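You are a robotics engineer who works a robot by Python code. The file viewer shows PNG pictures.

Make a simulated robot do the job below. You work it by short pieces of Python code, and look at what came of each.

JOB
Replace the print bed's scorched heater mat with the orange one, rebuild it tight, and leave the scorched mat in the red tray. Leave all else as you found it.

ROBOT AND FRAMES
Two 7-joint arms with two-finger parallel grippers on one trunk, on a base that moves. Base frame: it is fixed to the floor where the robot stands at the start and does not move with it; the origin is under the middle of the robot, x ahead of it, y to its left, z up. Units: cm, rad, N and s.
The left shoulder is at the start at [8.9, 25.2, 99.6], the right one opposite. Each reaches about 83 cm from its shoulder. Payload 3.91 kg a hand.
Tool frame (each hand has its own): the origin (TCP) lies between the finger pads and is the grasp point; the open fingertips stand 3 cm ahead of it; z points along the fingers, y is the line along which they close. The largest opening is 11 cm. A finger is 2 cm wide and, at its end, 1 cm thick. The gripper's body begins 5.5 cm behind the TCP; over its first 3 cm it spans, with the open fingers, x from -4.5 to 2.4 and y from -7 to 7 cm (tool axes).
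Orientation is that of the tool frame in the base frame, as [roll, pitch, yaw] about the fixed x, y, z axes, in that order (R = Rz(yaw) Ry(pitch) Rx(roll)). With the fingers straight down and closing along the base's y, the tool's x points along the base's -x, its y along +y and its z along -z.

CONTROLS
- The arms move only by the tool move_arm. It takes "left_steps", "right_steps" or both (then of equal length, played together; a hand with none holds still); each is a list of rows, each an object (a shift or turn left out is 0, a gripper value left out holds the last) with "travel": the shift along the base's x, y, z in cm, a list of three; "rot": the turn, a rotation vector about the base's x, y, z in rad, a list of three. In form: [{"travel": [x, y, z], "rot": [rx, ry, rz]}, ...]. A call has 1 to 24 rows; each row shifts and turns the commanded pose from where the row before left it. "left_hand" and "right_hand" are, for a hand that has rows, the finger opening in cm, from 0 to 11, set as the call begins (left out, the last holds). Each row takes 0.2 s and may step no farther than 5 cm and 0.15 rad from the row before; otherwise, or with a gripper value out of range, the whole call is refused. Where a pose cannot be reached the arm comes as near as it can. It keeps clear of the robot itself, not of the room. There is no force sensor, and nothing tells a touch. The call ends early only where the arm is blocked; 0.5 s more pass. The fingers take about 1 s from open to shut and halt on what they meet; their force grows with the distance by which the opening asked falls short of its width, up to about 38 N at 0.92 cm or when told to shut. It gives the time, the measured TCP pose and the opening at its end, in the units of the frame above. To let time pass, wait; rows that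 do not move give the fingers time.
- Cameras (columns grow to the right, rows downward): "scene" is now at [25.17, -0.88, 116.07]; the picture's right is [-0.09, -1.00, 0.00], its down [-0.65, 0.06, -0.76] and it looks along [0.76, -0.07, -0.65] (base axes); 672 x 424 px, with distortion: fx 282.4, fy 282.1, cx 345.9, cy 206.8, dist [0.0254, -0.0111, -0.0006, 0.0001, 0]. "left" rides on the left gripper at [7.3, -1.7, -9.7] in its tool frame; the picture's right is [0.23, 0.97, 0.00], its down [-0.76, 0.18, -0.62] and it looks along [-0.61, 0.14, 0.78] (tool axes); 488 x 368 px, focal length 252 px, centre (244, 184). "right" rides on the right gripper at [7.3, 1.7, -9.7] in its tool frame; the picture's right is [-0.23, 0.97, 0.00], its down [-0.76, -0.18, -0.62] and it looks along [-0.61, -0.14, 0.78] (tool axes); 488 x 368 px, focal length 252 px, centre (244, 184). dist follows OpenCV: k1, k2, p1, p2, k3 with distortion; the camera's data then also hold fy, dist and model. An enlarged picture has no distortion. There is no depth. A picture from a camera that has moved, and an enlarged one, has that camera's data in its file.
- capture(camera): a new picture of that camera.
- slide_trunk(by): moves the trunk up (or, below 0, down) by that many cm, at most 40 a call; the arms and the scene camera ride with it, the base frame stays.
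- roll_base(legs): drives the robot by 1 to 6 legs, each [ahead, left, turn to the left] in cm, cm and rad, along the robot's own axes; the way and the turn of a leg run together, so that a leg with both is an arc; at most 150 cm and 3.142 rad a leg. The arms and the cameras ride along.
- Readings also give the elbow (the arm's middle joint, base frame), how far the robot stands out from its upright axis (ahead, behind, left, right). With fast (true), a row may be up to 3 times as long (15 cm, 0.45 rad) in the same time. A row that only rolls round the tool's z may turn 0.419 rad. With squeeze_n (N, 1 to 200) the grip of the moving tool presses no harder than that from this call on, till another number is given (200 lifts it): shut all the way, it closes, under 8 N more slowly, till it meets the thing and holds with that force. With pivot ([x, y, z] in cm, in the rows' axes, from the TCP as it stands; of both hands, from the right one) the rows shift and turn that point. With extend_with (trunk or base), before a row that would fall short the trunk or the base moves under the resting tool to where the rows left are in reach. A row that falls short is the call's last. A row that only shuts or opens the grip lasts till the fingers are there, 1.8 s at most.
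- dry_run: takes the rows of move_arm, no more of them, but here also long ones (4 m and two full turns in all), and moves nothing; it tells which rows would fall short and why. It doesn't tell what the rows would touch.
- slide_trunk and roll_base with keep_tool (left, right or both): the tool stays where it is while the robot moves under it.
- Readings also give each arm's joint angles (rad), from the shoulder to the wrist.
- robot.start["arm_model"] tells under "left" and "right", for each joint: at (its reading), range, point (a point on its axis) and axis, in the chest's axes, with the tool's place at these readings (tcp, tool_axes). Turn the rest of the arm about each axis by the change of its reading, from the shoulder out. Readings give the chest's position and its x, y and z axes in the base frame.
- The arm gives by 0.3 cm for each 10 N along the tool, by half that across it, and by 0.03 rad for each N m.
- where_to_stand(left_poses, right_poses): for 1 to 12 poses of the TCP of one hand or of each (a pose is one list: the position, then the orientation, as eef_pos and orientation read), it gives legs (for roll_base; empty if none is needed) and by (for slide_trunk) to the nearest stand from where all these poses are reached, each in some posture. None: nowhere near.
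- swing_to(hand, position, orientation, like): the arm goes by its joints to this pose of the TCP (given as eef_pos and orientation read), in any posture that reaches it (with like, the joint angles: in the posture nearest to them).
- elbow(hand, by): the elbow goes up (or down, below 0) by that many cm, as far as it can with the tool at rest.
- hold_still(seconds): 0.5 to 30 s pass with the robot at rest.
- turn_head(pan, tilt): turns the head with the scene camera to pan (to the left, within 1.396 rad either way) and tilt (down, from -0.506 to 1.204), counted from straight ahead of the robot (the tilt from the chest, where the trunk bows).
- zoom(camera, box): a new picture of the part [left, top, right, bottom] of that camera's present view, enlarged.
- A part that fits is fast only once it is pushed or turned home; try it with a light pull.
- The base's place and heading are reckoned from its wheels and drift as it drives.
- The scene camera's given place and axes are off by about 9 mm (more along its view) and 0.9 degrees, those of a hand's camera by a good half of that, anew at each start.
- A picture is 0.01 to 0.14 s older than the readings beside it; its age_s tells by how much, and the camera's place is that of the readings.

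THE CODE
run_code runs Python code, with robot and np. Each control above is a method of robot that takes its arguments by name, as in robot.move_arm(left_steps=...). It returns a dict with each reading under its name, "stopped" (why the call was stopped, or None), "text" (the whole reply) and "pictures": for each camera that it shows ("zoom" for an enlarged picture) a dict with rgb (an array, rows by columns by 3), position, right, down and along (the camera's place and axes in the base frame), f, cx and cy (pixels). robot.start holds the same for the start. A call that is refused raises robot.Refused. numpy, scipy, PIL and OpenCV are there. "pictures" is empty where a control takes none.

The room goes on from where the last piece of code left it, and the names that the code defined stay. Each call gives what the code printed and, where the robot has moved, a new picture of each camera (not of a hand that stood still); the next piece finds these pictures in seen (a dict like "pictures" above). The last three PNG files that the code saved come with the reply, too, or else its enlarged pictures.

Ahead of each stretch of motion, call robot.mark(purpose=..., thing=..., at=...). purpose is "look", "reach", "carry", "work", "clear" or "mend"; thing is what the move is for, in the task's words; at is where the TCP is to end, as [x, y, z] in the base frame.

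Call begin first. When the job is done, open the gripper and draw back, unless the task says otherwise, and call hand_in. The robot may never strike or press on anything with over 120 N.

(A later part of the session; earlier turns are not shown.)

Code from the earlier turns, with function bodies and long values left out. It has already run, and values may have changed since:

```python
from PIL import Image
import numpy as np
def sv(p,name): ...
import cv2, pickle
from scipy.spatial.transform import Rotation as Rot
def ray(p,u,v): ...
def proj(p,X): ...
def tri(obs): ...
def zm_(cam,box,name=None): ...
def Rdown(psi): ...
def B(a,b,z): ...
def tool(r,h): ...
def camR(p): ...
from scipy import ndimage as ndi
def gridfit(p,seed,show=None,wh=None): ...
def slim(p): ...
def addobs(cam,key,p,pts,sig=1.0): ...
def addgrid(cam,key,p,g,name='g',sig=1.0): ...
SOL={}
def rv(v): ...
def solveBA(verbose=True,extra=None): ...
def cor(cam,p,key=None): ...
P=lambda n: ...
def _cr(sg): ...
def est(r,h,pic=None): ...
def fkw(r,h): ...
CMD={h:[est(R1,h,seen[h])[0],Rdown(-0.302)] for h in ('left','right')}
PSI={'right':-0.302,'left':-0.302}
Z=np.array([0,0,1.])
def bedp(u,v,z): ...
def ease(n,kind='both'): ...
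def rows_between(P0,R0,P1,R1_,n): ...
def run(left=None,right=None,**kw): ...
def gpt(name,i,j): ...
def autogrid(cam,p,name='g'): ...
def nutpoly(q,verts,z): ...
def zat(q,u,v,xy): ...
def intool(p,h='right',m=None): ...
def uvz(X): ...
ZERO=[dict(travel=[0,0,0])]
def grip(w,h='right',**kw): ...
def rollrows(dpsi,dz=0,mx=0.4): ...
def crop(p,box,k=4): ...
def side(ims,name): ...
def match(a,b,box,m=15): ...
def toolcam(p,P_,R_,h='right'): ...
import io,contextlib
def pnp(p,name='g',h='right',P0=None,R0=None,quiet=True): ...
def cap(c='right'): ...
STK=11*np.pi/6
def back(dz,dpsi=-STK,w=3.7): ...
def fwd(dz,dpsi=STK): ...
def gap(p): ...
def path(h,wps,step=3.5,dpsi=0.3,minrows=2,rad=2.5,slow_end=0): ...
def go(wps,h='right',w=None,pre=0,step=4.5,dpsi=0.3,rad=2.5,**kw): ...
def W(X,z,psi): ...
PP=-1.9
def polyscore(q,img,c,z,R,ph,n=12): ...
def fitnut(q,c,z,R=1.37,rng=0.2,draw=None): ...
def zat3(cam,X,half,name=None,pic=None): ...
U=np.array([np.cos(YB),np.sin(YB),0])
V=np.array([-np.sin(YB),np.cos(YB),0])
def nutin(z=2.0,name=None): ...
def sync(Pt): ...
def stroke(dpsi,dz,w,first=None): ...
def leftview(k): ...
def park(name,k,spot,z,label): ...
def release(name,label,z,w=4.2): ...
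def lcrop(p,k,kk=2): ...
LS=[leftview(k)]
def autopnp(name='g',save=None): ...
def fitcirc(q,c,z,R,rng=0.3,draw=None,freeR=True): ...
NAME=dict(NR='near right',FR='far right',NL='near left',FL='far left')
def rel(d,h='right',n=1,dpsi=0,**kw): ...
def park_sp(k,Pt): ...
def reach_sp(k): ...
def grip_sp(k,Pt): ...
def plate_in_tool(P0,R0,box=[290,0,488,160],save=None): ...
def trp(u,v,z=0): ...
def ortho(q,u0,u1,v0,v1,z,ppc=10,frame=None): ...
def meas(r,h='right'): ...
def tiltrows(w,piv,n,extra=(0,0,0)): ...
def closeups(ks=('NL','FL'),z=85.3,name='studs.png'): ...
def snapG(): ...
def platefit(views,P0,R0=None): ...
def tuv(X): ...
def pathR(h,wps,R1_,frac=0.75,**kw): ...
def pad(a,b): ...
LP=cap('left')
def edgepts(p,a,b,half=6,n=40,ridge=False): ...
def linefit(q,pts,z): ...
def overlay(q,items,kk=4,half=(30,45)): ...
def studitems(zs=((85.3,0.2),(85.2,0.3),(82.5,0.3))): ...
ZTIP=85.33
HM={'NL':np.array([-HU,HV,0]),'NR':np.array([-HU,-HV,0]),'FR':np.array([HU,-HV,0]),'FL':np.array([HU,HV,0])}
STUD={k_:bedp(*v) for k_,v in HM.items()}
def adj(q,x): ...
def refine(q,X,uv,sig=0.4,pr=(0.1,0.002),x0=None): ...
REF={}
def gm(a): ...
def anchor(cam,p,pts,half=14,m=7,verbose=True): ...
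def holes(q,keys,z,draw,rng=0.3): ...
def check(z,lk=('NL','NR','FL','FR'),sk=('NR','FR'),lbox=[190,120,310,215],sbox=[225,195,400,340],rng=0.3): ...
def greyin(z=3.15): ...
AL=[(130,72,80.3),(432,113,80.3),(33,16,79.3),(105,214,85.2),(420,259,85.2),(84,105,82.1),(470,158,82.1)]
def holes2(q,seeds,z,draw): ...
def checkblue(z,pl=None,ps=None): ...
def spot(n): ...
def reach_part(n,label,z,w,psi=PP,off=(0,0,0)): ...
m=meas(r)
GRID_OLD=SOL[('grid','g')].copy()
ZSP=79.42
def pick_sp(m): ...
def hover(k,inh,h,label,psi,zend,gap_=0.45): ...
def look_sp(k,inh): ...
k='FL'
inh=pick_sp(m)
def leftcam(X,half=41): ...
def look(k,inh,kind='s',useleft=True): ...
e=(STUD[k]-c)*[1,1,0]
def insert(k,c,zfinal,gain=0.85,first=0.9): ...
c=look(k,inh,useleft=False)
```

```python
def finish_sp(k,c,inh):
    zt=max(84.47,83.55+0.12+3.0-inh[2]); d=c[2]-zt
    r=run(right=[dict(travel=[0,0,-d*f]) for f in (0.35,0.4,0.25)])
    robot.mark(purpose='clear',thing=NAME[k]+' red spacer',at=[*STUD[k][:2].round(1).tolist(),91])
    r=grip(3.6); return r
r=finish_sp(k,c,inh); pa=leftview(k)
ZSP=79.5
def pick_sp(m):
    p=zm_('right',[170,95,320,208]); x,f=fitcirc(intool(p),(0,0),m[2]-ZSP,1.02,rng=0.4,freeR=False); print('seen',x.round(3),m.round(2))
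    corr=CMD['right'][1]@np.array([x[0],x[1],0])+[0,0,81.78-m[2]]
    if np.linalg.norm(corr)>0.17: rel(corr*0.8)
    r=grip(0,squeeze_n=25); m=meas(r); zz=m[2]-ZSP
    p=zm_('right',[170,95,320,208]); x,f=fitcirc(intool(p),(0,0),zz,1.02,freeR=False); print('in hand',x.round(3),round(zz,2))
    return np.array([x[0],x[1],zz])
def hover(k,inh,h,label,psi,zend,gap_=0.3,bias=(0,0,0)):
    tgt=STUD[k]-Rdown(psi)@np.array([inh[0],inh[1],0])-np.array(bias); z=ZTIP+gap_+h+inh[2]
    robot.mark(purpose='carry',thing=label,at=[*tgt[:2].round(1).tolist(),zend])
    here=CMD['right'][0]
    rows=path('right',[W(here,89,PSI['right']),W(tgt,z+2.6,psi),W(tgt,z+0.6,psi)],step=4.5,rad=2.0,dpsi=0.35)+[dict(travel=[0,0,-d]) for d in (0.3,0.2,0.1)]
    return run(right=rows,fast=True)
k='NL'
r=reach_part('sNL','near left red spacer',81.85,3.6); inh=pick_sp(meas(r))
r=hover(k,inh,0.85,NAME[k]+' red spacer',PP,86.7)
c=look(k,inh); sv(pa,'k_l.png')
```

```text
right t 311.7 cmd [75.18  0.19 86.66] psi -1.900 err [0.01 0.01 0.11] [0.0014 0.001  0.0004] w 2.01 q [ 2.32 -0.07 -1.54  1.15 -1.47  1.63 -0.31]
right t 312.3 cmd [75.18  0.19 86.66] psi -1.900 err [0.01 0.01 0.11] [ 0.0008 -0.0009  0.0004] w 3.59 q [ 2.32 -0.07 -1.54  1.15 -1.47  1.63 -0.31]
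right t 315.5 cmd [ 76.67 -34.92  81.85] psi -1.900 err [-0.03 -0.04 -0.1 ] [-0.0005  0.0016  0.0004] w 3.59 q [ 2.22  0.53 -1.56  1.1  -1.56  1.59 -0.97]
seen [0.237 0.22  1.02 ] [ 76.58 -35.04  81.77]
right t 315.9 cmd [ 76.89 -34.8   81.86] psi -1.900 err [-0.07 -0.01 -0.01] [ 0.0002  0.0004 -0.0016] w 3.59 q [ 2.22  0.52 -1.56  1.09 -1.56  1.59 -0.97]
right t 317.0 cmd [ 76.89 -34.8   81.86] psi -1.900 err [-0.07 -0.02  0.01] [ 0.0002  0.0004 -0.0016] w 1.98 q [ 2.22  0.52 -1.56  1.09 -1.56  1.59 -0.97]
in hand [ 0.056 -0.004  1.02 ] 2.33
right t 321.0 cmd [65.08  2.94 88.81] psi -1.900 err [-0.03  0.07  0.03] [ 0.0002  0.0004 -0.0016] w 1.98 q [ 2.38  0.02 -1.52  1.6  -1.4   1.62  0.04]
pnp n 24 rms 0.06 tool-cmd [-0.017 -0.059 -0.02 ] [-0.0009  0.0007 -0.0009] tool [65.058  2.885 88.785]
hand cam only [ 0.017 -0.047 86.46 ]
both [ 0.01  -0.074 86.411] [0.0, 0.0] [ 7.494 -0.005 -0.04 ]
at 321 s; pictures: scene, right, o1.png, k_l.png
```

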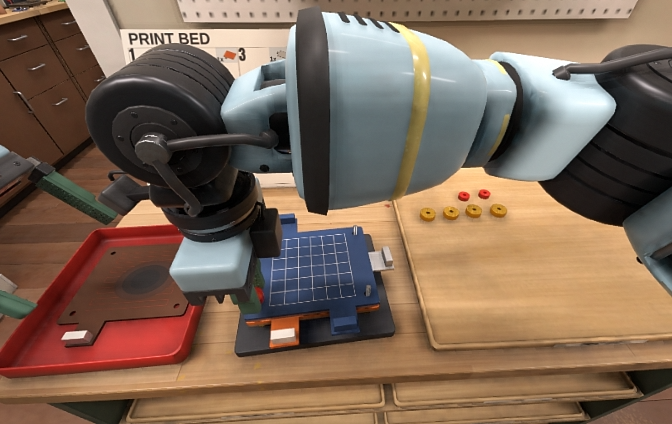

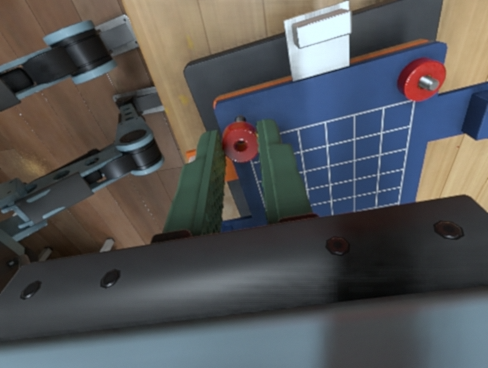

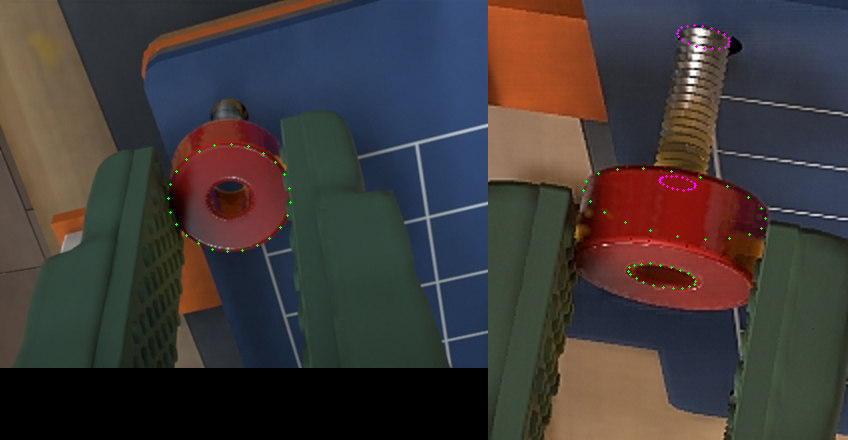

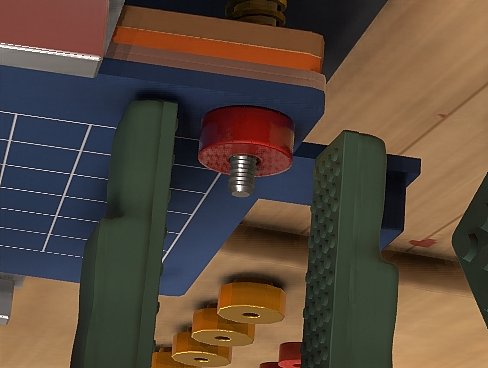

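```python
def put_sp(k,c,inh):
    z0=c[2]; r=insert(k,c,84.42,gain=0.7); c=look(k,inh,useleft=False)
    assert abs(c[2]-(z0-0.9))<0.2 and np.linalg.norm((c-STUD[k])[:2])<0.14,'not on the stud?'
    finish_sp(k,c,inh); return leftview(k)
pa=put_sp(k,c,inh)
k='FR'
r=reach_part('sFR','far right red spacer',81.85,3.6); inh=pick_sp(meas(r))
r=hover(k,inh,0.85,NAME[k]+' red spacer',PP,86.7)
c=look(k,inh); sv(pa,'k_l.png')
```

```text
right t 322.5 cmd [65.08  3.   87.91] psi -1.900 err [-0.05  0.04  0.09] [ 0.0001 -0.0028 -0.0026] w 1.98 q [ 2.36  0.02 -1.53  1.6  -1.41  1.6   0.04]
pnp n 24 rms 0.07 tool-cmd [-0.074 -0.04   0.001] [-0.0006 -0.0006 -0.0013] tool [65.009  2.957 87.906]
hand cam only [-0.066  0.002 85.531]
right t 323.3 cmd [65.08  3.   86.84] psi -1.900 err [-0.09  0.21  0.2 ] [0.0018 0.0019 0.0004] w 1.98 q [ 2.35  0.02 -1.54  1.61 -1.42  1.59  0.04]
right t 323.9 cmd [65.08  3.   86.84] psi -1.900 err [-0.12  0.1  -0.05] [0.0018 0.0019 0.0004] w 3.61 q [ 2.35  0.02 -1.55  1.61 -1.43  1.59  0.05]
right t 327.5 cmd [ 75.43 -39.01  81.85] psi -1.900 err [0.12 0.05 0.42] [0.0002 0.0004 0.0004] w 3.61 q [ 2.21  0.59 -1.56  1.08 -1.57  1.59 -1.05]
seen [-0.085  0.076  1.02 ] [ 75.44 -39.01  82.21]
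right t 328.1 cmd [ 75.47 -39.09  81.51] psi -1.900 err [0.01 0.06 0.27] [0.0018 0.0019 0.0004] w 3.61 q [ 2.2   0.59 -1.56  1.08 -1.57  1.58 -1.06]
right t 329.1 cmd [ 75.47 -39.09  81.51] psi -1.900 err [0.   0.05 0.28] [0.0018 0.0019 0.0004] w 1.99 q [ 2.2   0.59 -1.56  1.08 -1.57  1.58 -1.06]
in hand [ 0.033 -0.032  1.02 ] 2.32
right t 332.2 cmd [ 71.22 -13.01  88.8 ] psi -1.900 err [-0.03  0.11  0.26] [0.0008 0.0023 0.0004] w 1.99 q [ 2.33  0.33 -1.51  1.52 -1.45  1.68 -0.34]
pnp n 26 rms 0.17 tool-cmd [-0.128 -0.147  0.17 ] [ 0.002  -0.0016 -0.0012] tool [ 71.093 -13.157  88.97 ]
hand cam only [-0.055 -0.232 86.65 ]
both [-0.065 -0.219 86.68 ] [0.01, 0.01] [ 7.941 -0.02   0.035]
at 332 s; pictures: scene, right, o1.png, k_l.png
```

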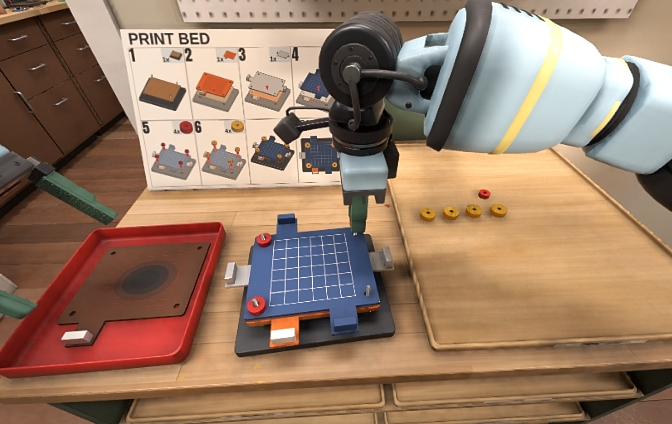

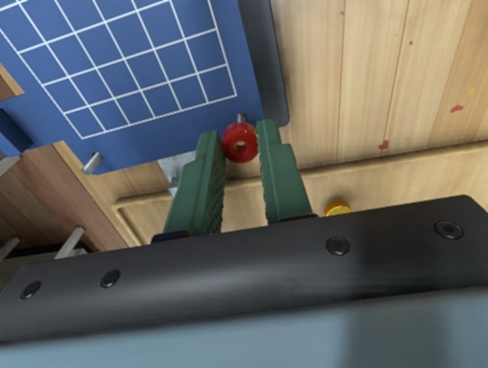

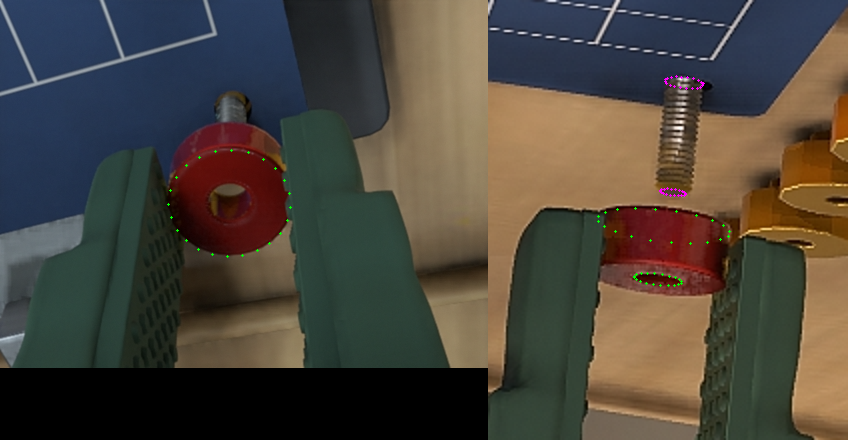

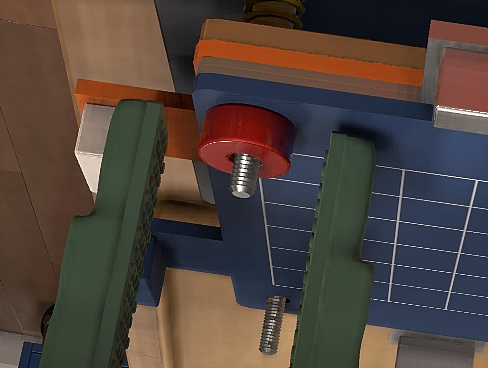

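```python
def align(k,c,inh,h,kind='s',tol=0.11,useleft=True):
    for i in range(3):
        e=(STUD[k]-c)*[1,1,0]
        if np.linalg.norm(e)<tol and c[2]-h-ZTIP<0.4: return c
        rel(e*0.75+[0,0,min(0,ZTIP+h+0.2-c[2])]); c=look(k,inh,kind,useleft)
    raise RuntimeError('not aligned')
c=align(k,c,inh,0.85)
pa=put_sp(k,c,inh)
CMD['right'][0][2]+=0.2
k='NR'
r=reach_part('sNR','near right red spacer',81.85,3.6); inh=pick_sp(meas(r))
r=hover(k,inh,0.85,NAME[k]+' red spacer',PP,86.7)
c=look(k,inh); sv(pa,'k_l.png')
```

```text
right t 332.8 cmd [ 71.31 -12.87  88.5 ] psi -1.900 err [-0.17 -0.    0.05] [ 0.0021 -0.0003 -0.0006] w 1.99 q [ 2.33  0.32 -1.52  1.52 -1.46  1.67 -0.34]
pnp n 27 rms 0.18 tool-cmd [-0.16  -0.151  0.069] [ 0.0029 -0.0022 -0.0014] tool [ 71.155 -13.017  88.569]
hand cam only [-0.038 -0.058 86.279]
both [-0.047 -0.063 86.276] [0.01, 0.01] [ 8.263 -0.02   0.005]
right t 334.5 cmd [ 71.36 -12.83  87.6 ] psi -1.900 err [-0.12  0.    0.19] [-0.0005  0.0016  0.0024] w 1.99 q [ 2.31  0.32 -1.52  1.52 -1.47  1.66 -0.34]
pnp n 27 rms 0.19 tool-cmd [-0.138 -0.11   0.22 ] [ 0.0016 -0.0019 -0.0009] tool [ 71.221 -12.943  87.82 ]
hand cam only [ 0.005  0.026 85.527]
right t 335.3 cmd [ 71.36 -12.83  86.54] psi -1.900 err [-0.1  -0.07  0.26] [0.0005 0.0013 0.0024] w 1.99 q [ 2.31  0.33 -1.55  1.52 -1.47  1.63 -0.34]
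right t 335.9 cmd [ 71.36 -12.83  86.54] psi -1.900 err [-0.11 -0.07  0.26] [-0.0002 -0.0006  0.0024] w 3.61 q [ 2.31  0.33 -1.55  1.52 -1.47  1.63 -0.34]
right t 339.0 cmd [ 74.32 -43.17  81.85] psi -1.900 err [-0.23  0.02 -0.11] [0.0005 0.0013 0.0024] w 3.61 q [ 2.22  0.65 -1.57  1.05 -1.56  1.58 -1.14]
seen [-0.064  0.335  1.02 ] [ 74.05 -43.17  81.74]
right t 339.5 cmd [ 74.55 -43.3   81.88] psi -1.900 err [-0.18  0.   -0.13] [-0.0002 -0.0006 -0.0006] w 3.61 q [ 2.22  0.64 -1.57  1.03 -1.56  1.58 -1.15]
right t 340.5 cmd [ 74.55 -43.3   81.88] psi -1.900 err [-0.18  0.   -0.08] [0.0002 0.0004 0.0004] w 2.02 q [ 2.22  0.64 -1.57  1.03 -1.56  1.58 -1.15]
in hand [-0.043 -0.037  1.02 ] 2.28
right t 344.1 cmd [ 61.31 -10.02  88.76] psi -1.900 err [-0.08 -0.14 -0.15] [0.0011 0.0001 0.0004] w 2.02 q [ 2.37  0.43 -1.51  1.94 -1.38  1.63 -0.03]
pnp n 17 rms 0.10 tool-cmd [-0.12  -0.187 -0.159] [ 0.0063 -0.0021 -0.0015] tool [ 61.19  -10.21   88.605]
hand cam only [-0.04  -0.191 86.321]
both [-0.012 -0.112 86.462] [0.01, 0.01] [8.616 0.025 0.125]
at 344 s; pictures: scene, right, o1.png, k_l.png
```

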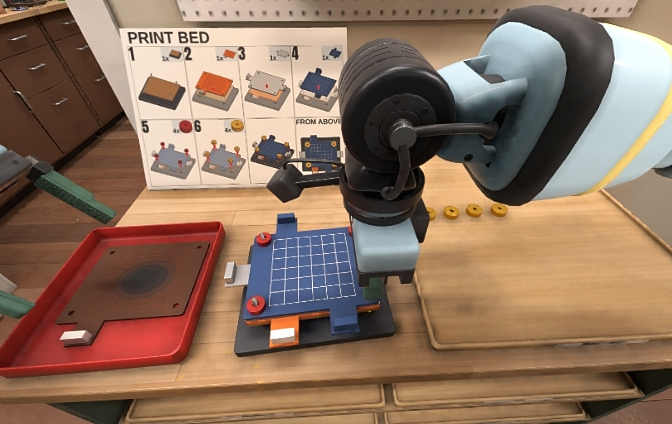

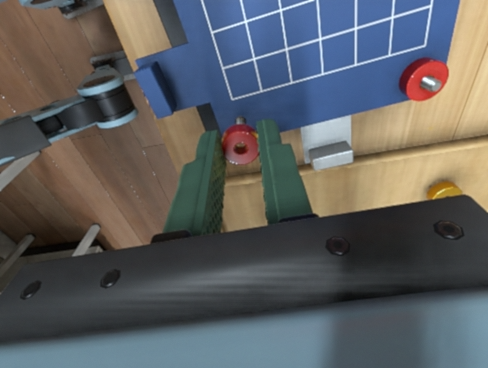

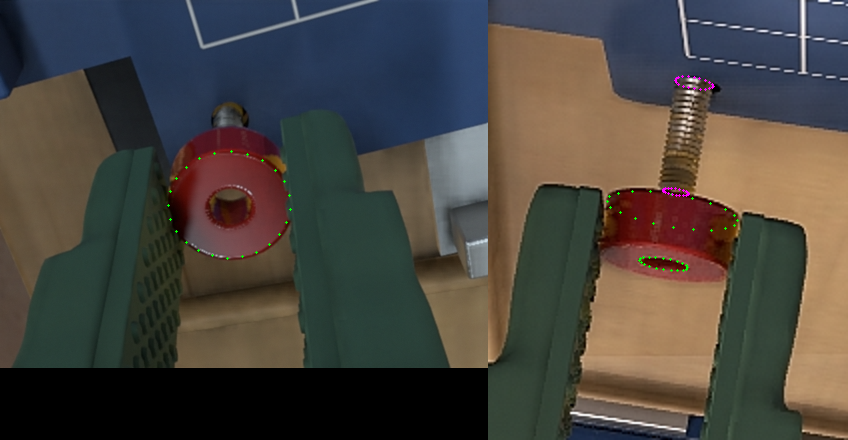

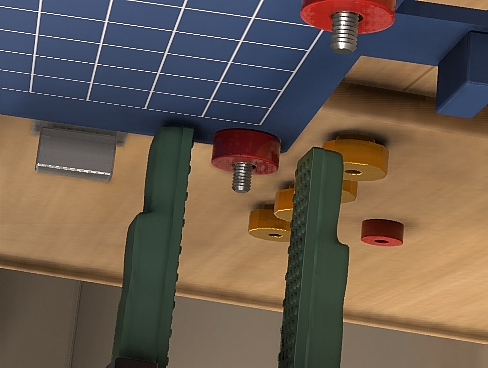

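```python
pa=put_sp(k,c,inh); sv(pa,'k_l.png')
CMD['right'][0]+=np.array([-0.12,-0.08,-0.08])
ZN=79.93
DPH={'FL':0.11,'NL':0.16,'FR':-0.05,'NR':0.12}
def pick_nut(k):
    off=Rdown(PP)@np.array({'FL':[0.1,-0.03,0],'NL':[-0.05,-0.03,0],'FR':[0.1,-0.02,0],'NR':[0,-0.02,0]}[k])
    r=reach_part('n'+k,NAME[k]+' thumb nut',82.0,4.0,psi=PP+DPH[k],off=off); m=meas(r)
    p=zm_('right',[170,95,320,208]); x,f=fitnut(intool(p),(0,0),m[2]-ZN,rng=0.4); print('seen',x.round(3),m.round(2))
    corr=CMD['right'][1]@np.array([x[0],x[1],0])+[0,0,81.98-m[2]]
    if abs(x[0])>0.08 or np.linalg.norm(corr)>0.2: rel(corr*0.85)
    r=grip(0,squeeze_n=200); m=meas(r); zz=m[2]-ZN
    p=zm_('right',[170,95,320,208],'k_r.png'); x,f=fitnut(intool(p),(0,0),zz); print('in hand',x.round(3),round(zz,2))
    return np.array([x[0],x[1],zz])
k='FL'; inh=pick_nut(k)
sv(zm_('scene',[220,205,405,360]),'k_s.png')
```

```text
right t 345.6 cmd [61.34 -9.95 87.86] psi -1.900 err [-0.13  0.05 -0.14] [0.0018 0.0019 0.0004] w 2.02 q [ 2.35  0.43 -1.52  1.94 -1.4   1.62 -0.02]
pnp n 17 rms 0.09 tool-cmd [-0.033 -0.134 -0.189] [ 0.0059 -0.0005 -0.0014] tool [ 61.307 -10.084  87.675]
hand cam only [ 0.034  0.046 85.531]
right t 346.5 cmd [61.34 -9.95 86.86] psi -1.900 err [ 0.02 -0.13 -0.19] [ 0.0014  0.001  -0.0006] w 2.02 q [ 2.34  0.43 -1.53  1.94 -1.42  1.61 -0.02]
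right t 347.1 cmd [61.34 -9.95 86.86] psi -1.900 err [ 0.02 -0.14 -0.2 ] [ 0.0014  0.001  -0.0006] w 3.61 q [ 2.34  0.43 -1.53  1.94 -1.42  1.61 -0.02]
right t 349.7 cmd [ 73.52 -28.93  82.  ] psi -1.790 err [-0.04  0.2  -0.1 ] [-0.0001 -0.0006  0.0034] w 3.98 q [ 2.22  0.57 -1.58  1.38 -1.55  1.57 -0.84]
seen [-0.024  0.118  0.261  1.365] [ 73.44 -28.82  81.88]
right t 350.7 cmd [ 73.52 -28.93  82.  ] psi -1.790 err [-0.01  0.05 -0.09] [-0.0005 -0.0025  0.0024] w 2.56 q [ 2.23  0.57 -1.58  1.38 -1.55  1.58 -0.84]
in hand [-0.019 -0.031  0.256  1.367] 2.03
at 351 s; pictures: scene, right, k_l.png, k_r.png, k_s.png
```

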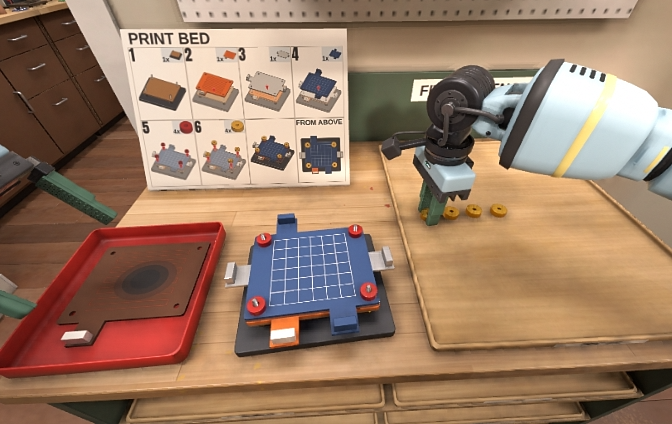

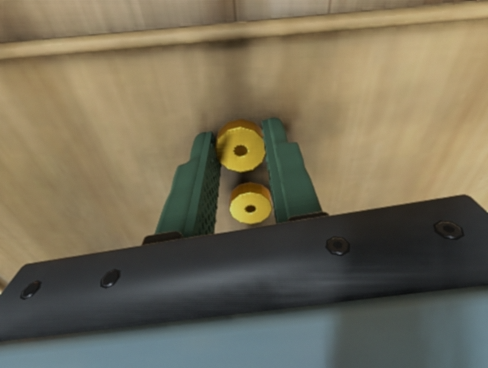

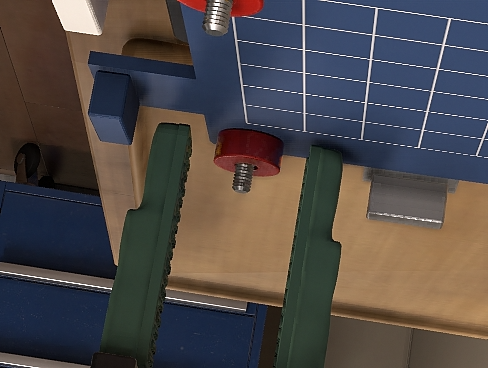

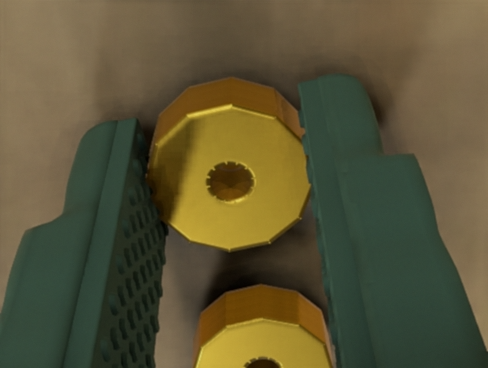

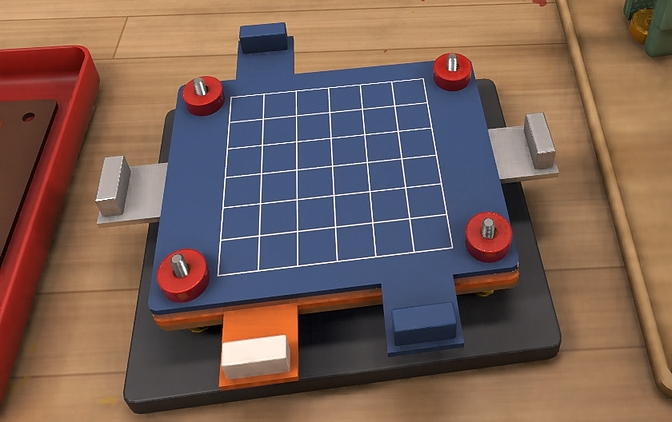

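```python
PS0={'FL':0.66,'FR':0.68,'NL':0.98,'NR':0.94}
def lookn(k,inh,useleft=True):
    Pt,Rt=autopnp(); p=zm_('right',[170,85,320,198]); ims=[None]
    x,f=fitnut(intool(p),inh[:2],inh[2],rng=0.1,draw=ims); ims=ims[1:]
    c=Pt+Rt@np.array([x[0],x[1],inh[2]]); qr=toolcam(p,Pt,Rt); uv=proj(qr,c)[0]
    v_=Rt@np.array([np.cos(x[2]),np.sin(x[2]),0]); ph=np.arctan2(v_[1],v_[0])%(np.pi/6)
    print('hand cam only',(uvz(c)-HM[k]).round(3),'in-hand',x.round(3),'world phase %.3f'%ph)
    ql=leftcam(STUD[k]+[0,0,85.8]); o,d=ray(qr,*uv)
    if useleft:
        img=ndi.gaussian_filter(ql['rgb'].astype(float),(1,1,0))
        def sc(c_): return polyscore(ql,img,c_,c_[2],0.37,0,24)+polyscore(ql,img,c_,c_[2],1.35,ph)
        best=max((sc(c+d*t/abs(d[2])+du*U),t,du) for t in np.arange(-.3,.31,.015) for du in np.arange(-.06,.061,.02))
        c=c+d*best[1]/abs(d[2])+0.5*best[2]*U; print('both',(uvz(c)-HM[k]).round(3),np.round(best,3)); inh[:]=Rt.T@(c-Pt)
    ims+=overlay(ql,[(STUD[k]+[0,0,85.8],[(c,0.37,(0,255,0)),(c,1.35,(0,255,0)),(STUD[k]+[0,0,ZTIP],0.2,(255,0,255)),(STUD[k]+[0,0,83.55],0.3,(255,0,255))])],2,(90,110))
    side(ims,'o1.png'); return c
r=hover(k,inh,1.35,NAME[k]+' thumb nut',PS0[k],88.3)
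c=lookn(k,inh); print(inh)
```

```text
right t 354.4 cmd [75.    0.09 89.01] psi 0.660 err [-0.06  0.09  0.08] [ 0.0004  0.0004 -0.0004] w 2.56 q [ 2.3  -0.08 -1.46  1.13 -1.52  1.71 -2.88]
pnp n 14 rms 0.09 tool-cmd [ 0.054 -0.014 -0.019] [-0.0002  0.0002 -0.0035] tool [75.051  0.081 88.992]
hand cam only [ 0.033  0.035 86.961] in-hand [-0.038 -0.003  0.242  1.404] world phase 0.415
both [-0.001 -0.013 87.081] [ 9.346 -0.12   0.04 ]
[ 0.02039722 -0.003057    1.91084169]
at 354 s; pictures: scene, right, o1.png
```

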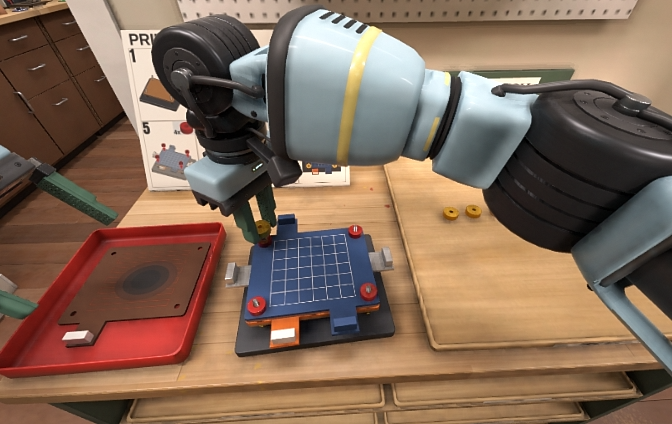

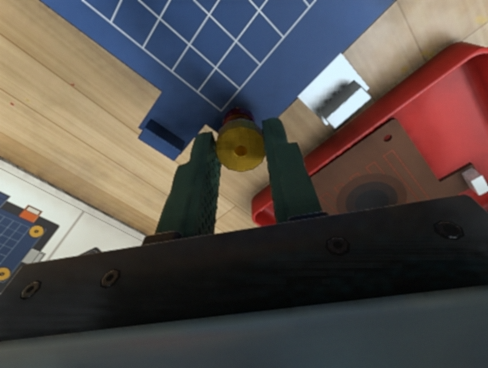

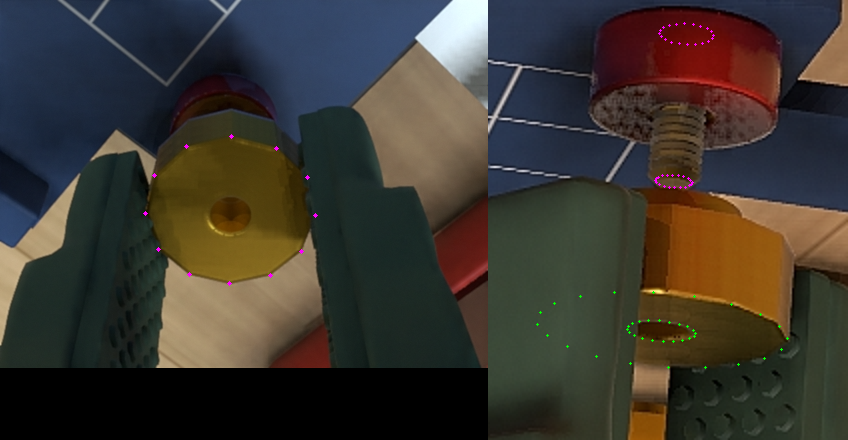

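```python
def nutz(k,guess,show=None,span=0.35):
    """height of the nut's top from the side camera, the nut being on the stud's axis"""
    ql=leftcam(STUD[k]+[0,0,85.5]); img=ndi.gaussian_filter(ql['rgb'].astype(float),(1,1,0))
    best=max((polyscore(ql,img,STUD[k]+du*U,z,0.37,0,24)+polyscore(ql,img,STUD[k]+du*U,z,1.33,0,24),z,du) for z in np.arange(guess-span,guess+span,0.01) for du in np.arange(-.06,.061,.02))
    c=STUD[k]+best[2]*U+[0,0,best[1]]
    if show is not None: show+=overlay(ql,[(STUD[k]+[0,0,85.2],[(c,0.37,(0,255,0)),(c,1.35,(0,255,0))])],2,(75,95))
    print('nut top %.3f du %.2f score %.1f'%(best[1],best[2],best[0])); return best[1]
robot.mark(purpose='work',thing='far left thumb nut',at=[*STUD[k][:2].round(1).tolist(),87.8])
r=run(right=[dict(travel=[0,0,-d]) for d in (0.2,0.25,0.2,0.15,0.12)])
ims=[]; zn=nutz(k,86.25,ims); Pt,Rt=autopnp(); side(ims,'o2.png')
```

```text
right t 355.6 cmd [75.    0.09 88.09] psi 0.660 err [0.06 0.03 0.17] [ 0.0019  0.0002 -0.0004] w 2.5 q [ 2.29 -0.08 -1.46  1.13 -1.52  1.7  -2.88]
nut top 86.300 du 0.04 score 9.0
pnp n 14 rms 0.10 tool-cmd [ 0.092 -0.009  0.113] [ 0.0002  0.001  -0.0014] tool [75.089  0.086 88.204]
at 356 s; pictures: scene, right, o2.png
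```

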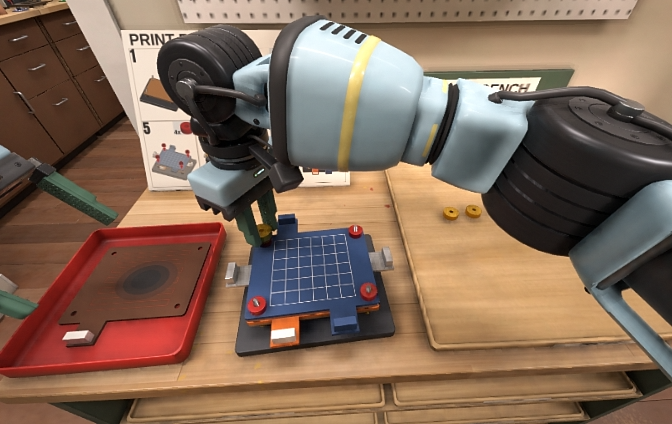

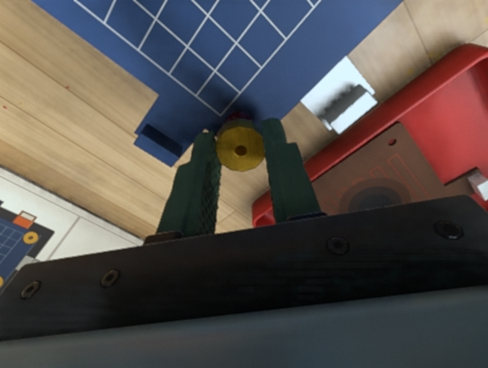

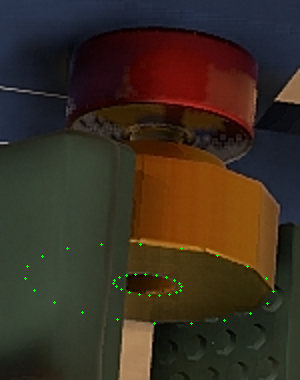

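```python
def state(k,guess,ims):
    zn=nutz(k,guess,ims,0.25); Pt,Rt=autopnp(); p=zm_('right',[170,95,320,208]); x,f=fitnut(intool(p),(0,0),Pt[2]-zn,rng=0.15)
    v_=Rt@np.array([np.cos(x[2]),np.sin(x[2]),0]); print('in-hand',x.round(3),'z %.2f'%(Pt[2]-zn),'world phase %.3f'%(np.arctan2(v_[1],v_[0])%(np.pi/6)),'axis off',(uvz(Pt)-HM[k])[:2].round(2))
    return zn,Pt,Rt,p
r=run(right=rollrows(-STK,-0.1,0.415)); TURN=STK
zn,Pt,Rt,p=state(k,86.2,ims); side(ims,'o2.png'); sv(p,'k_r.png')
```

```text
right t 358.9 cmd [75.    0.09 87.99] psi -5.100 err [ 0.25 -0.02  0.15] [ 0.0006 -0.0063 -0.    ] w 2.5 q [ 2.42 -0.08 -1.65  1.14 -1.34  1.58  2.87]
nut top 86.210 du 0.04 score 12.2
pnp n 16 rms 0.05 tool-cmd [0.086 0.013 0.112] [-0.0029 -0.001   0.0005] tool [75.083  0.108 88.103]
in-hand [0.07  0.031 0.136 1.344] z 1.89 world phase 0.001 axis off [0.04 0.04]
at 359 s; pictures: scene, right, o2.png, k_r.png
```

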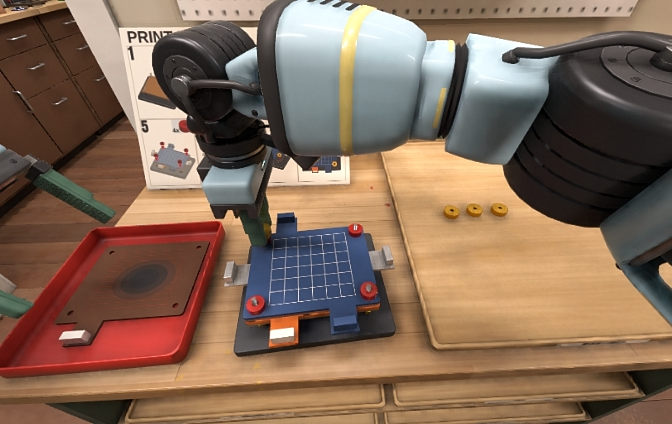

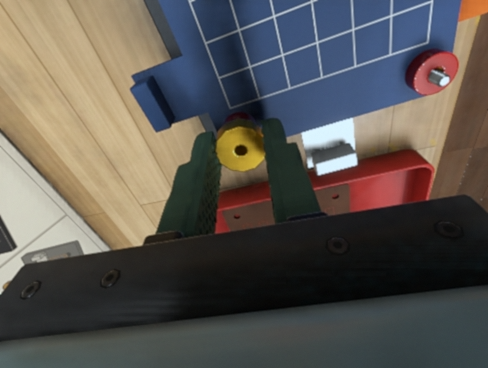

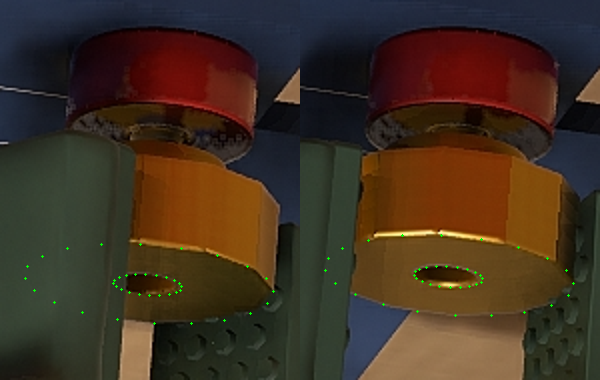

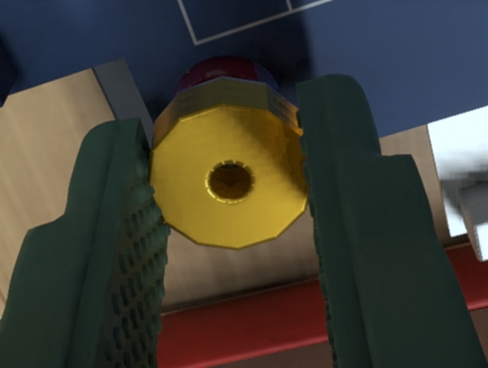

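```python
FLhome=LS[0]
for i in range(3):
    r=stroke(STK,0.16 if i==0 else 0.0,3.7)
    r=stroke(-STK,-0.09,0); TURN+=STK
    zn,Pt,Rt,p=state(k,zn-0.09,ims)
ims.append(lcrop(FLhome,'FL',2))
side(ims[1:],'o2.png'); sv(p,'k_r.png'); print(TURN/2/np.pi)
qh=cor('left',FLhome); img=ndi.gaussian_filter(qh['rgb'].astype(float),(1,1,0))
def zfit(q,img,R_list,z0,span=0.3): return max((sum(polyscore(q,img,STUD[k]+du*U,z,R,0,24) for R in R_list),round(z,3),round(du,2)) for z in np.arange(z0-span,z0+span,0.01) for du in np.arange(-.16,.161,.02))
print('home: nut',zfit(qh,img,(0.37,1.33),85.82),'spacer base',zfit(qh,img,(1.02,),83.55))
qn=leftcam(STUD[k]+[0,0,85.5]); img=ndi.gaussian_filter(qn['rgb'].astype(float),(1,1,0)); print('now: nut',zfit(qn,img,(0.37,1.33),85.9),'spacer base',zfit(qn,img,(1.02,),83.55))
```

```text
right t 362.8 cmd [75.    0.09 88.15] psi 0.660 err [ 0.15  0.04 -0.25] [ 0.0025 -0.0006  0.0016] w 3.71 q [ 2.29 -0.08 -1.46  1.13 -1.52  1.7  -2.89]
right t 367.1 cmd [75.    0.09 88.06] psi -5.100 err [ 0.08  0.16 -0.14] [ 0.002  -0.0002 -0.004 ] w 2.66 q [ 2.4  -0.08 -1.66  1.14 -1.34  1.57  2.87]
nut top 86.120 du 0.04 score 12.2
pnp n 16 rms 0.04 tool-cmd [ 0.124  0.072 -0.193] [-0.0003  0.0026 -0.0053] tool [75.121  0.167 87.868]
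in-hand [0.138 0.036 0.138 1.346] z 1.75 world phase 0.517 axis off [0.06 0.11]
right t 371.1 cmd [75.    0.09 88.06] psi 0.660 err [ 0.17 -0.03 -0.15] [ 0.0012  0.001  -0.0004] w 3.65 q [ 2.28 -0.08 -1.47  1.14 -1.53  1.7  -2.88]
right t 375.0 cmd [75.    0.09 87.97] psi -5.100 err [-0.04  0.02 -0.11] [-0.0009 -0.0022  0.001 ] w 2.66 q [ 2.39 -0.08 -1.64  1.14 -1.36  1.58  2.86]
nut top 86.030 du 0.04 score 12.9
pnp n 16 rms 0.06 tool-cmd [ 0.078 -0.035 -0.227] [-0.0025  0.0025  0.0027] tool [75.075  0.06  87.744]
in-hand [0.025 0.032 0.147 1.346] z 1.71 world phase 0.515 axis off [ 0.05 -0.01]
right t 379.0 cmd [75.    0.09 87.97] psi 0.660 err [ 0.03 -0.   -0.06] [ 0.0014  0.0024 -0.0024] w 3.67 q [ 2.28 -0.08 -1.46  1.13 -1.53  1.7  -2.88]
right t 382.8 cmd [75.    0.09 87.88] psi -5.100 err [ 0.12 -0.05 -0.01] [-0.0004 -0.0035 -0.001 ] w 2.5 q [ 2.4  -0.08 -1.63  1.14 -1.36  1.59  2.87]
nut top 85.930 du 0.04 score 13.2
pnp n 16 rms 0.06 tool-cmd [ 0.076 -0.025 -0.153] [-0.0035  0.0004 -0.0006] tool [75.073  0.07  87.728]
in-hand [0.027 0.032 0.139 1.347] z 1.80 world phase 0.521 axis off [0.04 0.  ]
3.6666666666666665
home: nut (np.float64(13.468023549509468), np.float64(85.88), np.float64(0.04)) spacer base (np.float64(5.011456594862661), np.float64(83.58), np.float64(0.02))
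now: nut (np.float64(13.08979431508046), np.float64(85.93), np.float64(0.04)) spacer base (np.float64(4.920266187970772), np.float64(83.64), np.float64(0.04))
at 383 s; pictures: scene, right, o2.png, k_r.png
```

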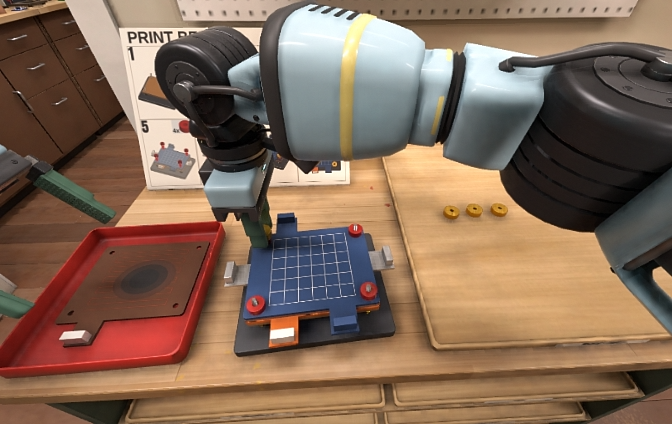

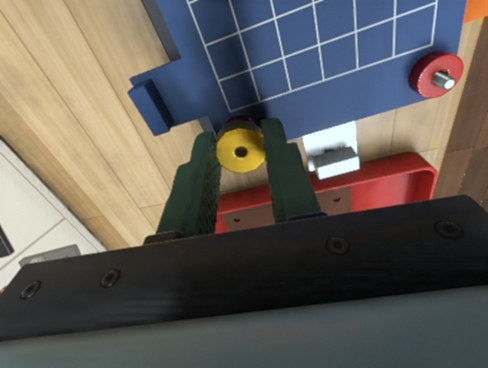

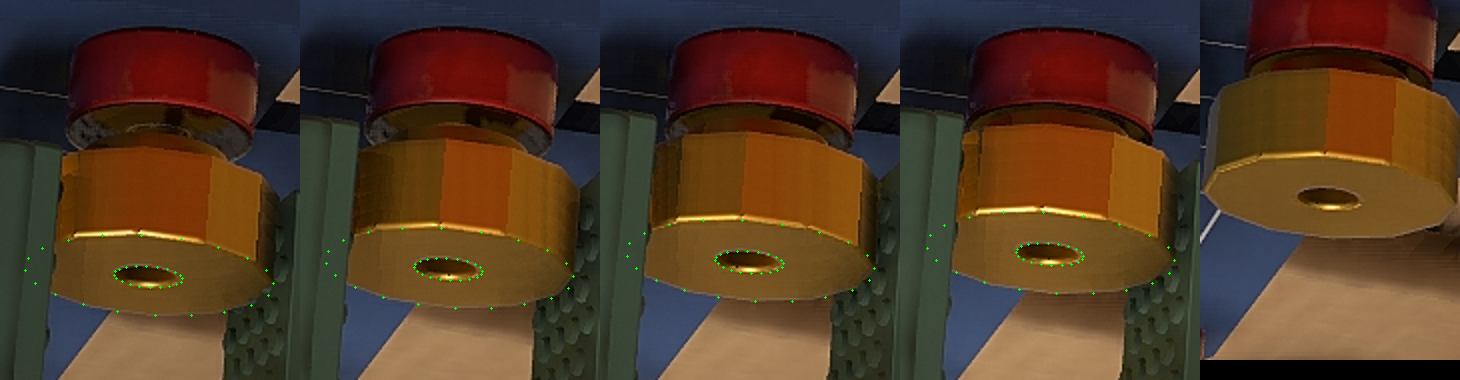

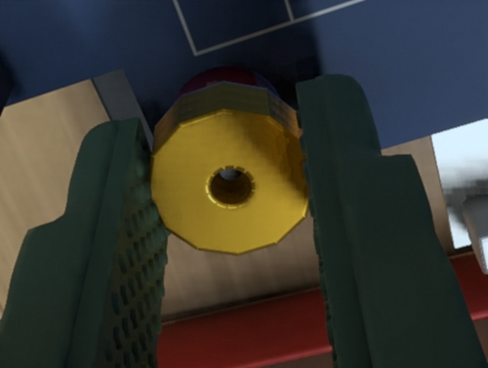

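```python
r=stroke(STK,0.15,3.7)
r=run(right=ZERO,right_hand=0,squeeze_n=14)
ims=[]; zn,Pt,Rt,p=state(k,zn,ims)
r=run(right=rollrows(-2.2,-0.035,0.3)); TURN+=2.2
zn,Pt,Rt,p=state(k,zn-0.03,ims); print(TURN/2/np.pi)
side(ims,'o2.png'); sv(p,'k_r.png')
```

```text
right t 386.7 cmd [75.    0.09 88.03] psi 0.660 err [ 0.16 -0.08 -0.13] [-0.001   0.0006  0.0036] w 3.71 q [ 2.29 -0.08 -1.47  1.13 -1.52  1.7  -2.88]
right t 388.2 cmd [75.    0.09 88.03] psi 0.660 err [ 0.11 -0.02 -0.13] [-0.001   0.0006  0.0036] w 2.72 q [ 2.29 -0.08 -1.47  1.14 -1.52  1.7  -2.88]
nut top 85.930 du 0.06 score 10.2
pnp n 14 rms 0.11 tool-cmd [ 0.08  -0.016 -0.266] [-0.003   0.0023  0.0034] tool [75.077  0.079 87.764]
in-hand [0.023 0.013 0.141 1.39 ] z 1.83 world phase 0.522 axis off [0.04 0.01]
right t 390.6 cmd [75.    0.09 88.  ] psi -1.540 err [ 0.12 -0.01 -0.09] [ 0.0051 -0.0015 -0.0056] w 2.57 q [ 2.31 -0.07 -1.5   1.16 -1.49  1.66 -0.67]
nut top 85.910 du -0.02 score 13.6
pnp n 24 rms 0.05 tool-cmd [ 0.054 -0.067 -0.209] [ 0.0042 -0.0033 -0.0035] tool [75.051  0.028 87.787]
in-hand [0.08  0.017 0.393 1.389] z 1.88 world phase 0.158 axis off [ 0.03 -0.05]
4.016807541468836
at 391 s; pictures: scene, right, o2.png, k_r.png
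```

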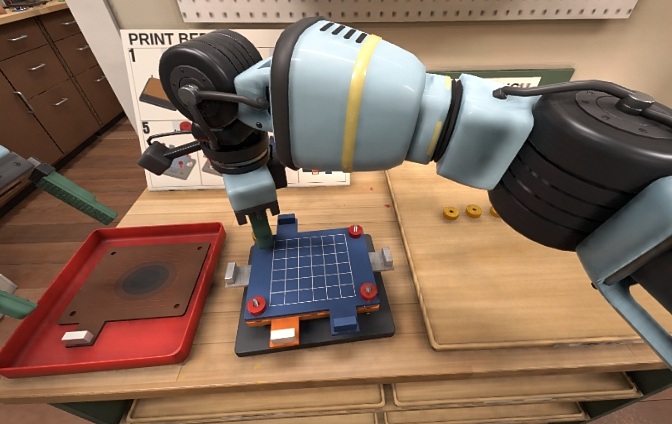

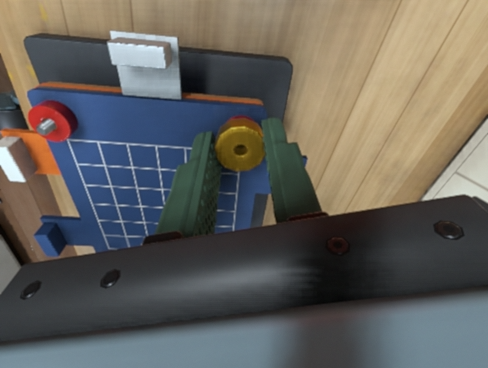

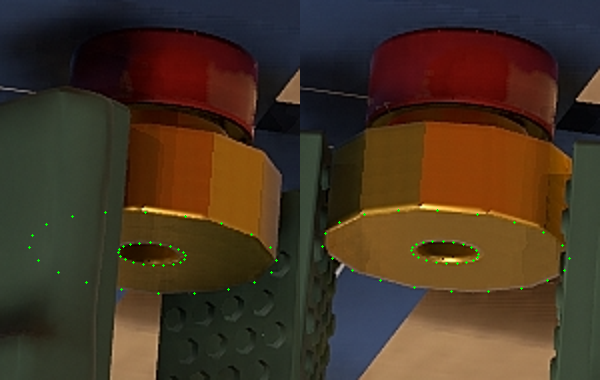

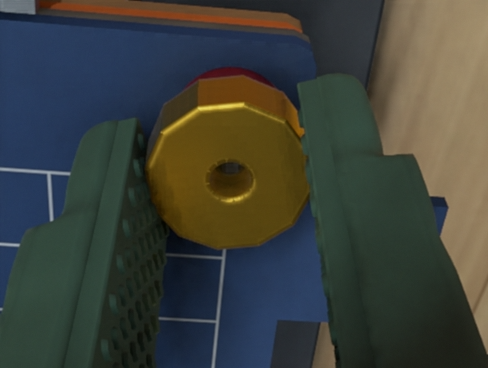

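```python
def rect(q,k,du=0,ppc=150):
    """view resampled on the vertical plane through the stud, facing the camera"""
    d=(q['position']-STUD[k])*[1,1,0]; d/=np.linalg.norm(d); t=np.cross(Z,d)
    ss=np.arange(-1.6,1.6,1/ppc); zs=np.arange(86.9,82.9,-1/ppc); zz,s2=np.meshgrid(zs,ss,indexing='ij')
    X=STUD[k]+s2.reshape(-1,1)*t+zz.reshape(-1,1)*Z; uv=proj(q,X).reshape(len(zs),len(ss),2).astype(np.float32)
    im=cv2.remap(q['rgb'],uv[...,0],uv[...,1],cv2.INTER_CUBIC); return np.clip((im/255.)**0.7*255,0,255).astype(np.uint8)
a=rect(qh,k); b=rect(leftcam(STUD[k]+[0,0,85.2]),k)
side([Image.fromarray(a),Image.fromarray(b)],'cmp.png')
def prof(im,x0=215,x1=265): return im[:,x0:x1].astype(float).mean(1)
for im in (a,b):
    g=np.linalg.norm(np.gradient(ndi.gaussian_filter1d(prof(im),1.5,axis=0),axis=0),axis=1)
    from scipy.signal import find_peaks
    pk,_=find_peaks(g,height=1.5); print([(round(86.9-i/150,3),round(g[i],1)) for i in pk])
```

```text
[(np.float64(86.833), np.float64(2.5)), (np.float64(86.807), np.float64(2.5)), (np.float64(86.74), np.float64(4.4)), (np.float64(86.7), np.float64(3.8)), (np.float64(86.447), np.float64(1.8)), (np.float64(86.36), np.float64(2.7)), (np.float64(86.327), np.float64(17.2)), (np.float64(86.293), np.float64(7.1)), (np.float64(86.027), np.float64(7.3)), (np.float64(85.993), np.float64(28.6)), (np.float64(85.94), np.float64(37.8)), (np.float64(85.88), np.float64(2.5)), (np.float64(85.793), np.float64(2.3)), (np.float64(85.753), np.float64(28.5)), (np.float64(85.72), np.float64(8.8)), (np.float64(85.42), np.float64(6.2)), (np.float64(85.38), np.float64(30.4)), (np.float64(85.333), np.float64(27.1)), (np.float64(85.273), np.float64(3.7)), (np.float64(84.4), np.float64(1.7)), (np.float64(84.36), np.float64(5.5)), (np.float64(84.327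), np.float64(21.7)), (np.float64(84.287), np.float64(3.5)), (np.float64(84.153), np.float64(3.1)), (np.float64(84.12), np.float64(2.7)), (np.float64(84.093), np.float64(5.9)), (np.float64(84.06), np.float64(27.4)), (np.float64(84.02), np.float64(13.1)), (np.float64(83.24), np.float64(2.2)), (np.float64(83.187), np.float64(12.9)), (np.float64(83.14), np.float64(20.4)), (np.float64(83.1), np.float64(3.1)), (np.float64(83.053), np.float64(2.0))]
[(np.float64(86.813), np.float64(2.8)), (np.float64(86.747), np.float64(4.3)), (np.float64(86.707), np.float64(3.8)), (np.float64(86.38), np.float64(2.4)), (np.float64(86.347), np.float64(16.3)), (np.float64(86.313), np.float64(7.7)), (np.float64(86.06), np.float64(8.3)), (np.float64(86.02), np.float64(29.5)), (np.float64(85.967), np.float64(37.8)), (np.float64(85.907), np.float64(2.6)), (np.float64(85.827), np.float64(2.8)), (np.float64(85.787), np.float64(28.6)), (np.float64(85.747), np.float64(9.1)), (np.float64(85.46), np.float64(8.9)), (np.float64(85.42), np.float64(34.7)), (np.float64(85.367), np.float64(28.8)), (np.float64(85.313), np.float64(3.7)), (np.float64(84.44), np.float64(1.9)), (np.float64(84.407), np.float64(5.7)), (np.float64(84.367), np.float64(18.0)), (np.float64(84.327), np.float64(2.9)), (np.float64(84.227), np.float64(2.8)), (np.float64(84.193), np.float64(6.2)), (np.float64(84.153), np.float64(6.3)), (np.float64(84.12), np.float64(21.3)), (np.float64(84.08), np.float64(10.9)), (np.float64(84.027), np.float64(2.3)), (np.float64(83.993), np.float64(2.1)), (np.float64(83.293), np.float64(2.5)), (np.float64(83.247), np.float64(13.0)), (np.float64(83.2), np.float64(21.7)), (np.float64(83.153), np.float64(2.8))]
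at 391 s; pictures: cmp.png
```

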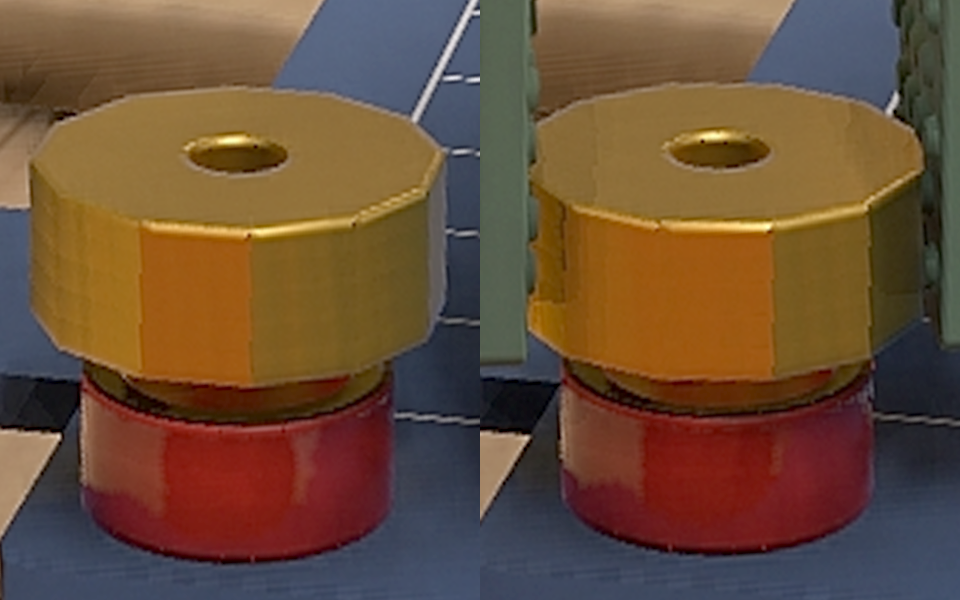

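```python
def tight_state(k,zn):
    with contextlib.redirect_stdout(io.StringIO()): Pt,Rt=autopnp()
    p=zm_('right',[170,95,320,208]); x,f=fitnut(intool(p),(0,0),Pt[2]-zn,rng=0.15)
    v_=Rt@np.array([np.cos(x[2]),np.sin(x[2]),0]); ph=np.arctan2(v_[1],v_[0])%(np.pi/6); dy=Rot.from_matrix(Rt@CMD['right'][1].T).as_rotvec()[2]
    print('  psi %.3f give %.4f in-hand phase %.3f world phase %.3f'%(PSI['right'],dy,x[2],ph)); return dy,x[2],ph,p
r=run(right=ZERO*2,right_hand=0,squeeze_n=200); tight_state(k,85.9)
for i in range(2):
    r=run(right=rollrows(-0.2,0,0.1)); dy,_,_,p=tight_state(k,85.9)
    if dy>0.012: break
ims=[]; nutz(k,85.9,ims); side(ims,'o2.png'); sv(p,'k_r.png')
```

```text
right t 391.1 cmd [75.    0.09 88.  ] psi -1.540 err [ 0.12 -0.01 -0.09] [ 0.0011 -0.0026 -0.0076] w 2.51 q [ 2.31 -0.07 -1.5   1.16 -1.5   1.66 -0.66]
  psi -1.540 give -0.0063 in-hand phase 0.388 world phase 0.160
right t 391.8 cmd [75.    0.09 88.  ] psi -1.740 err [ 0.12 -0.   -0.1 ] [ 0.0016 -0.0029  0.0044] w 2.51 q [ 2.31 -0.07 -1.51  1.16 -1.49  1.66 -0.48]
  psi -1.740 give 0.0079 in-hand phase 0.381 world phase 0.505
right t 392.6 cmd [75.    0.09 88.  ] psi -1.940 err [ 0.12 -0.   -0.1 ] [ 0.0019 -0.0035  0.0094] w 2.51 q [ 2.31 -0.07 -1.51  1.16 -1.49  1.66 -0.28]
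  psi -1.940 give 0.0081 in-hand phase 0.382 world phase 0.304
nut top 85.900 du 0.04 score 12.4
at 393 s; pictures: scene, right, o2.png, k_r.png
```

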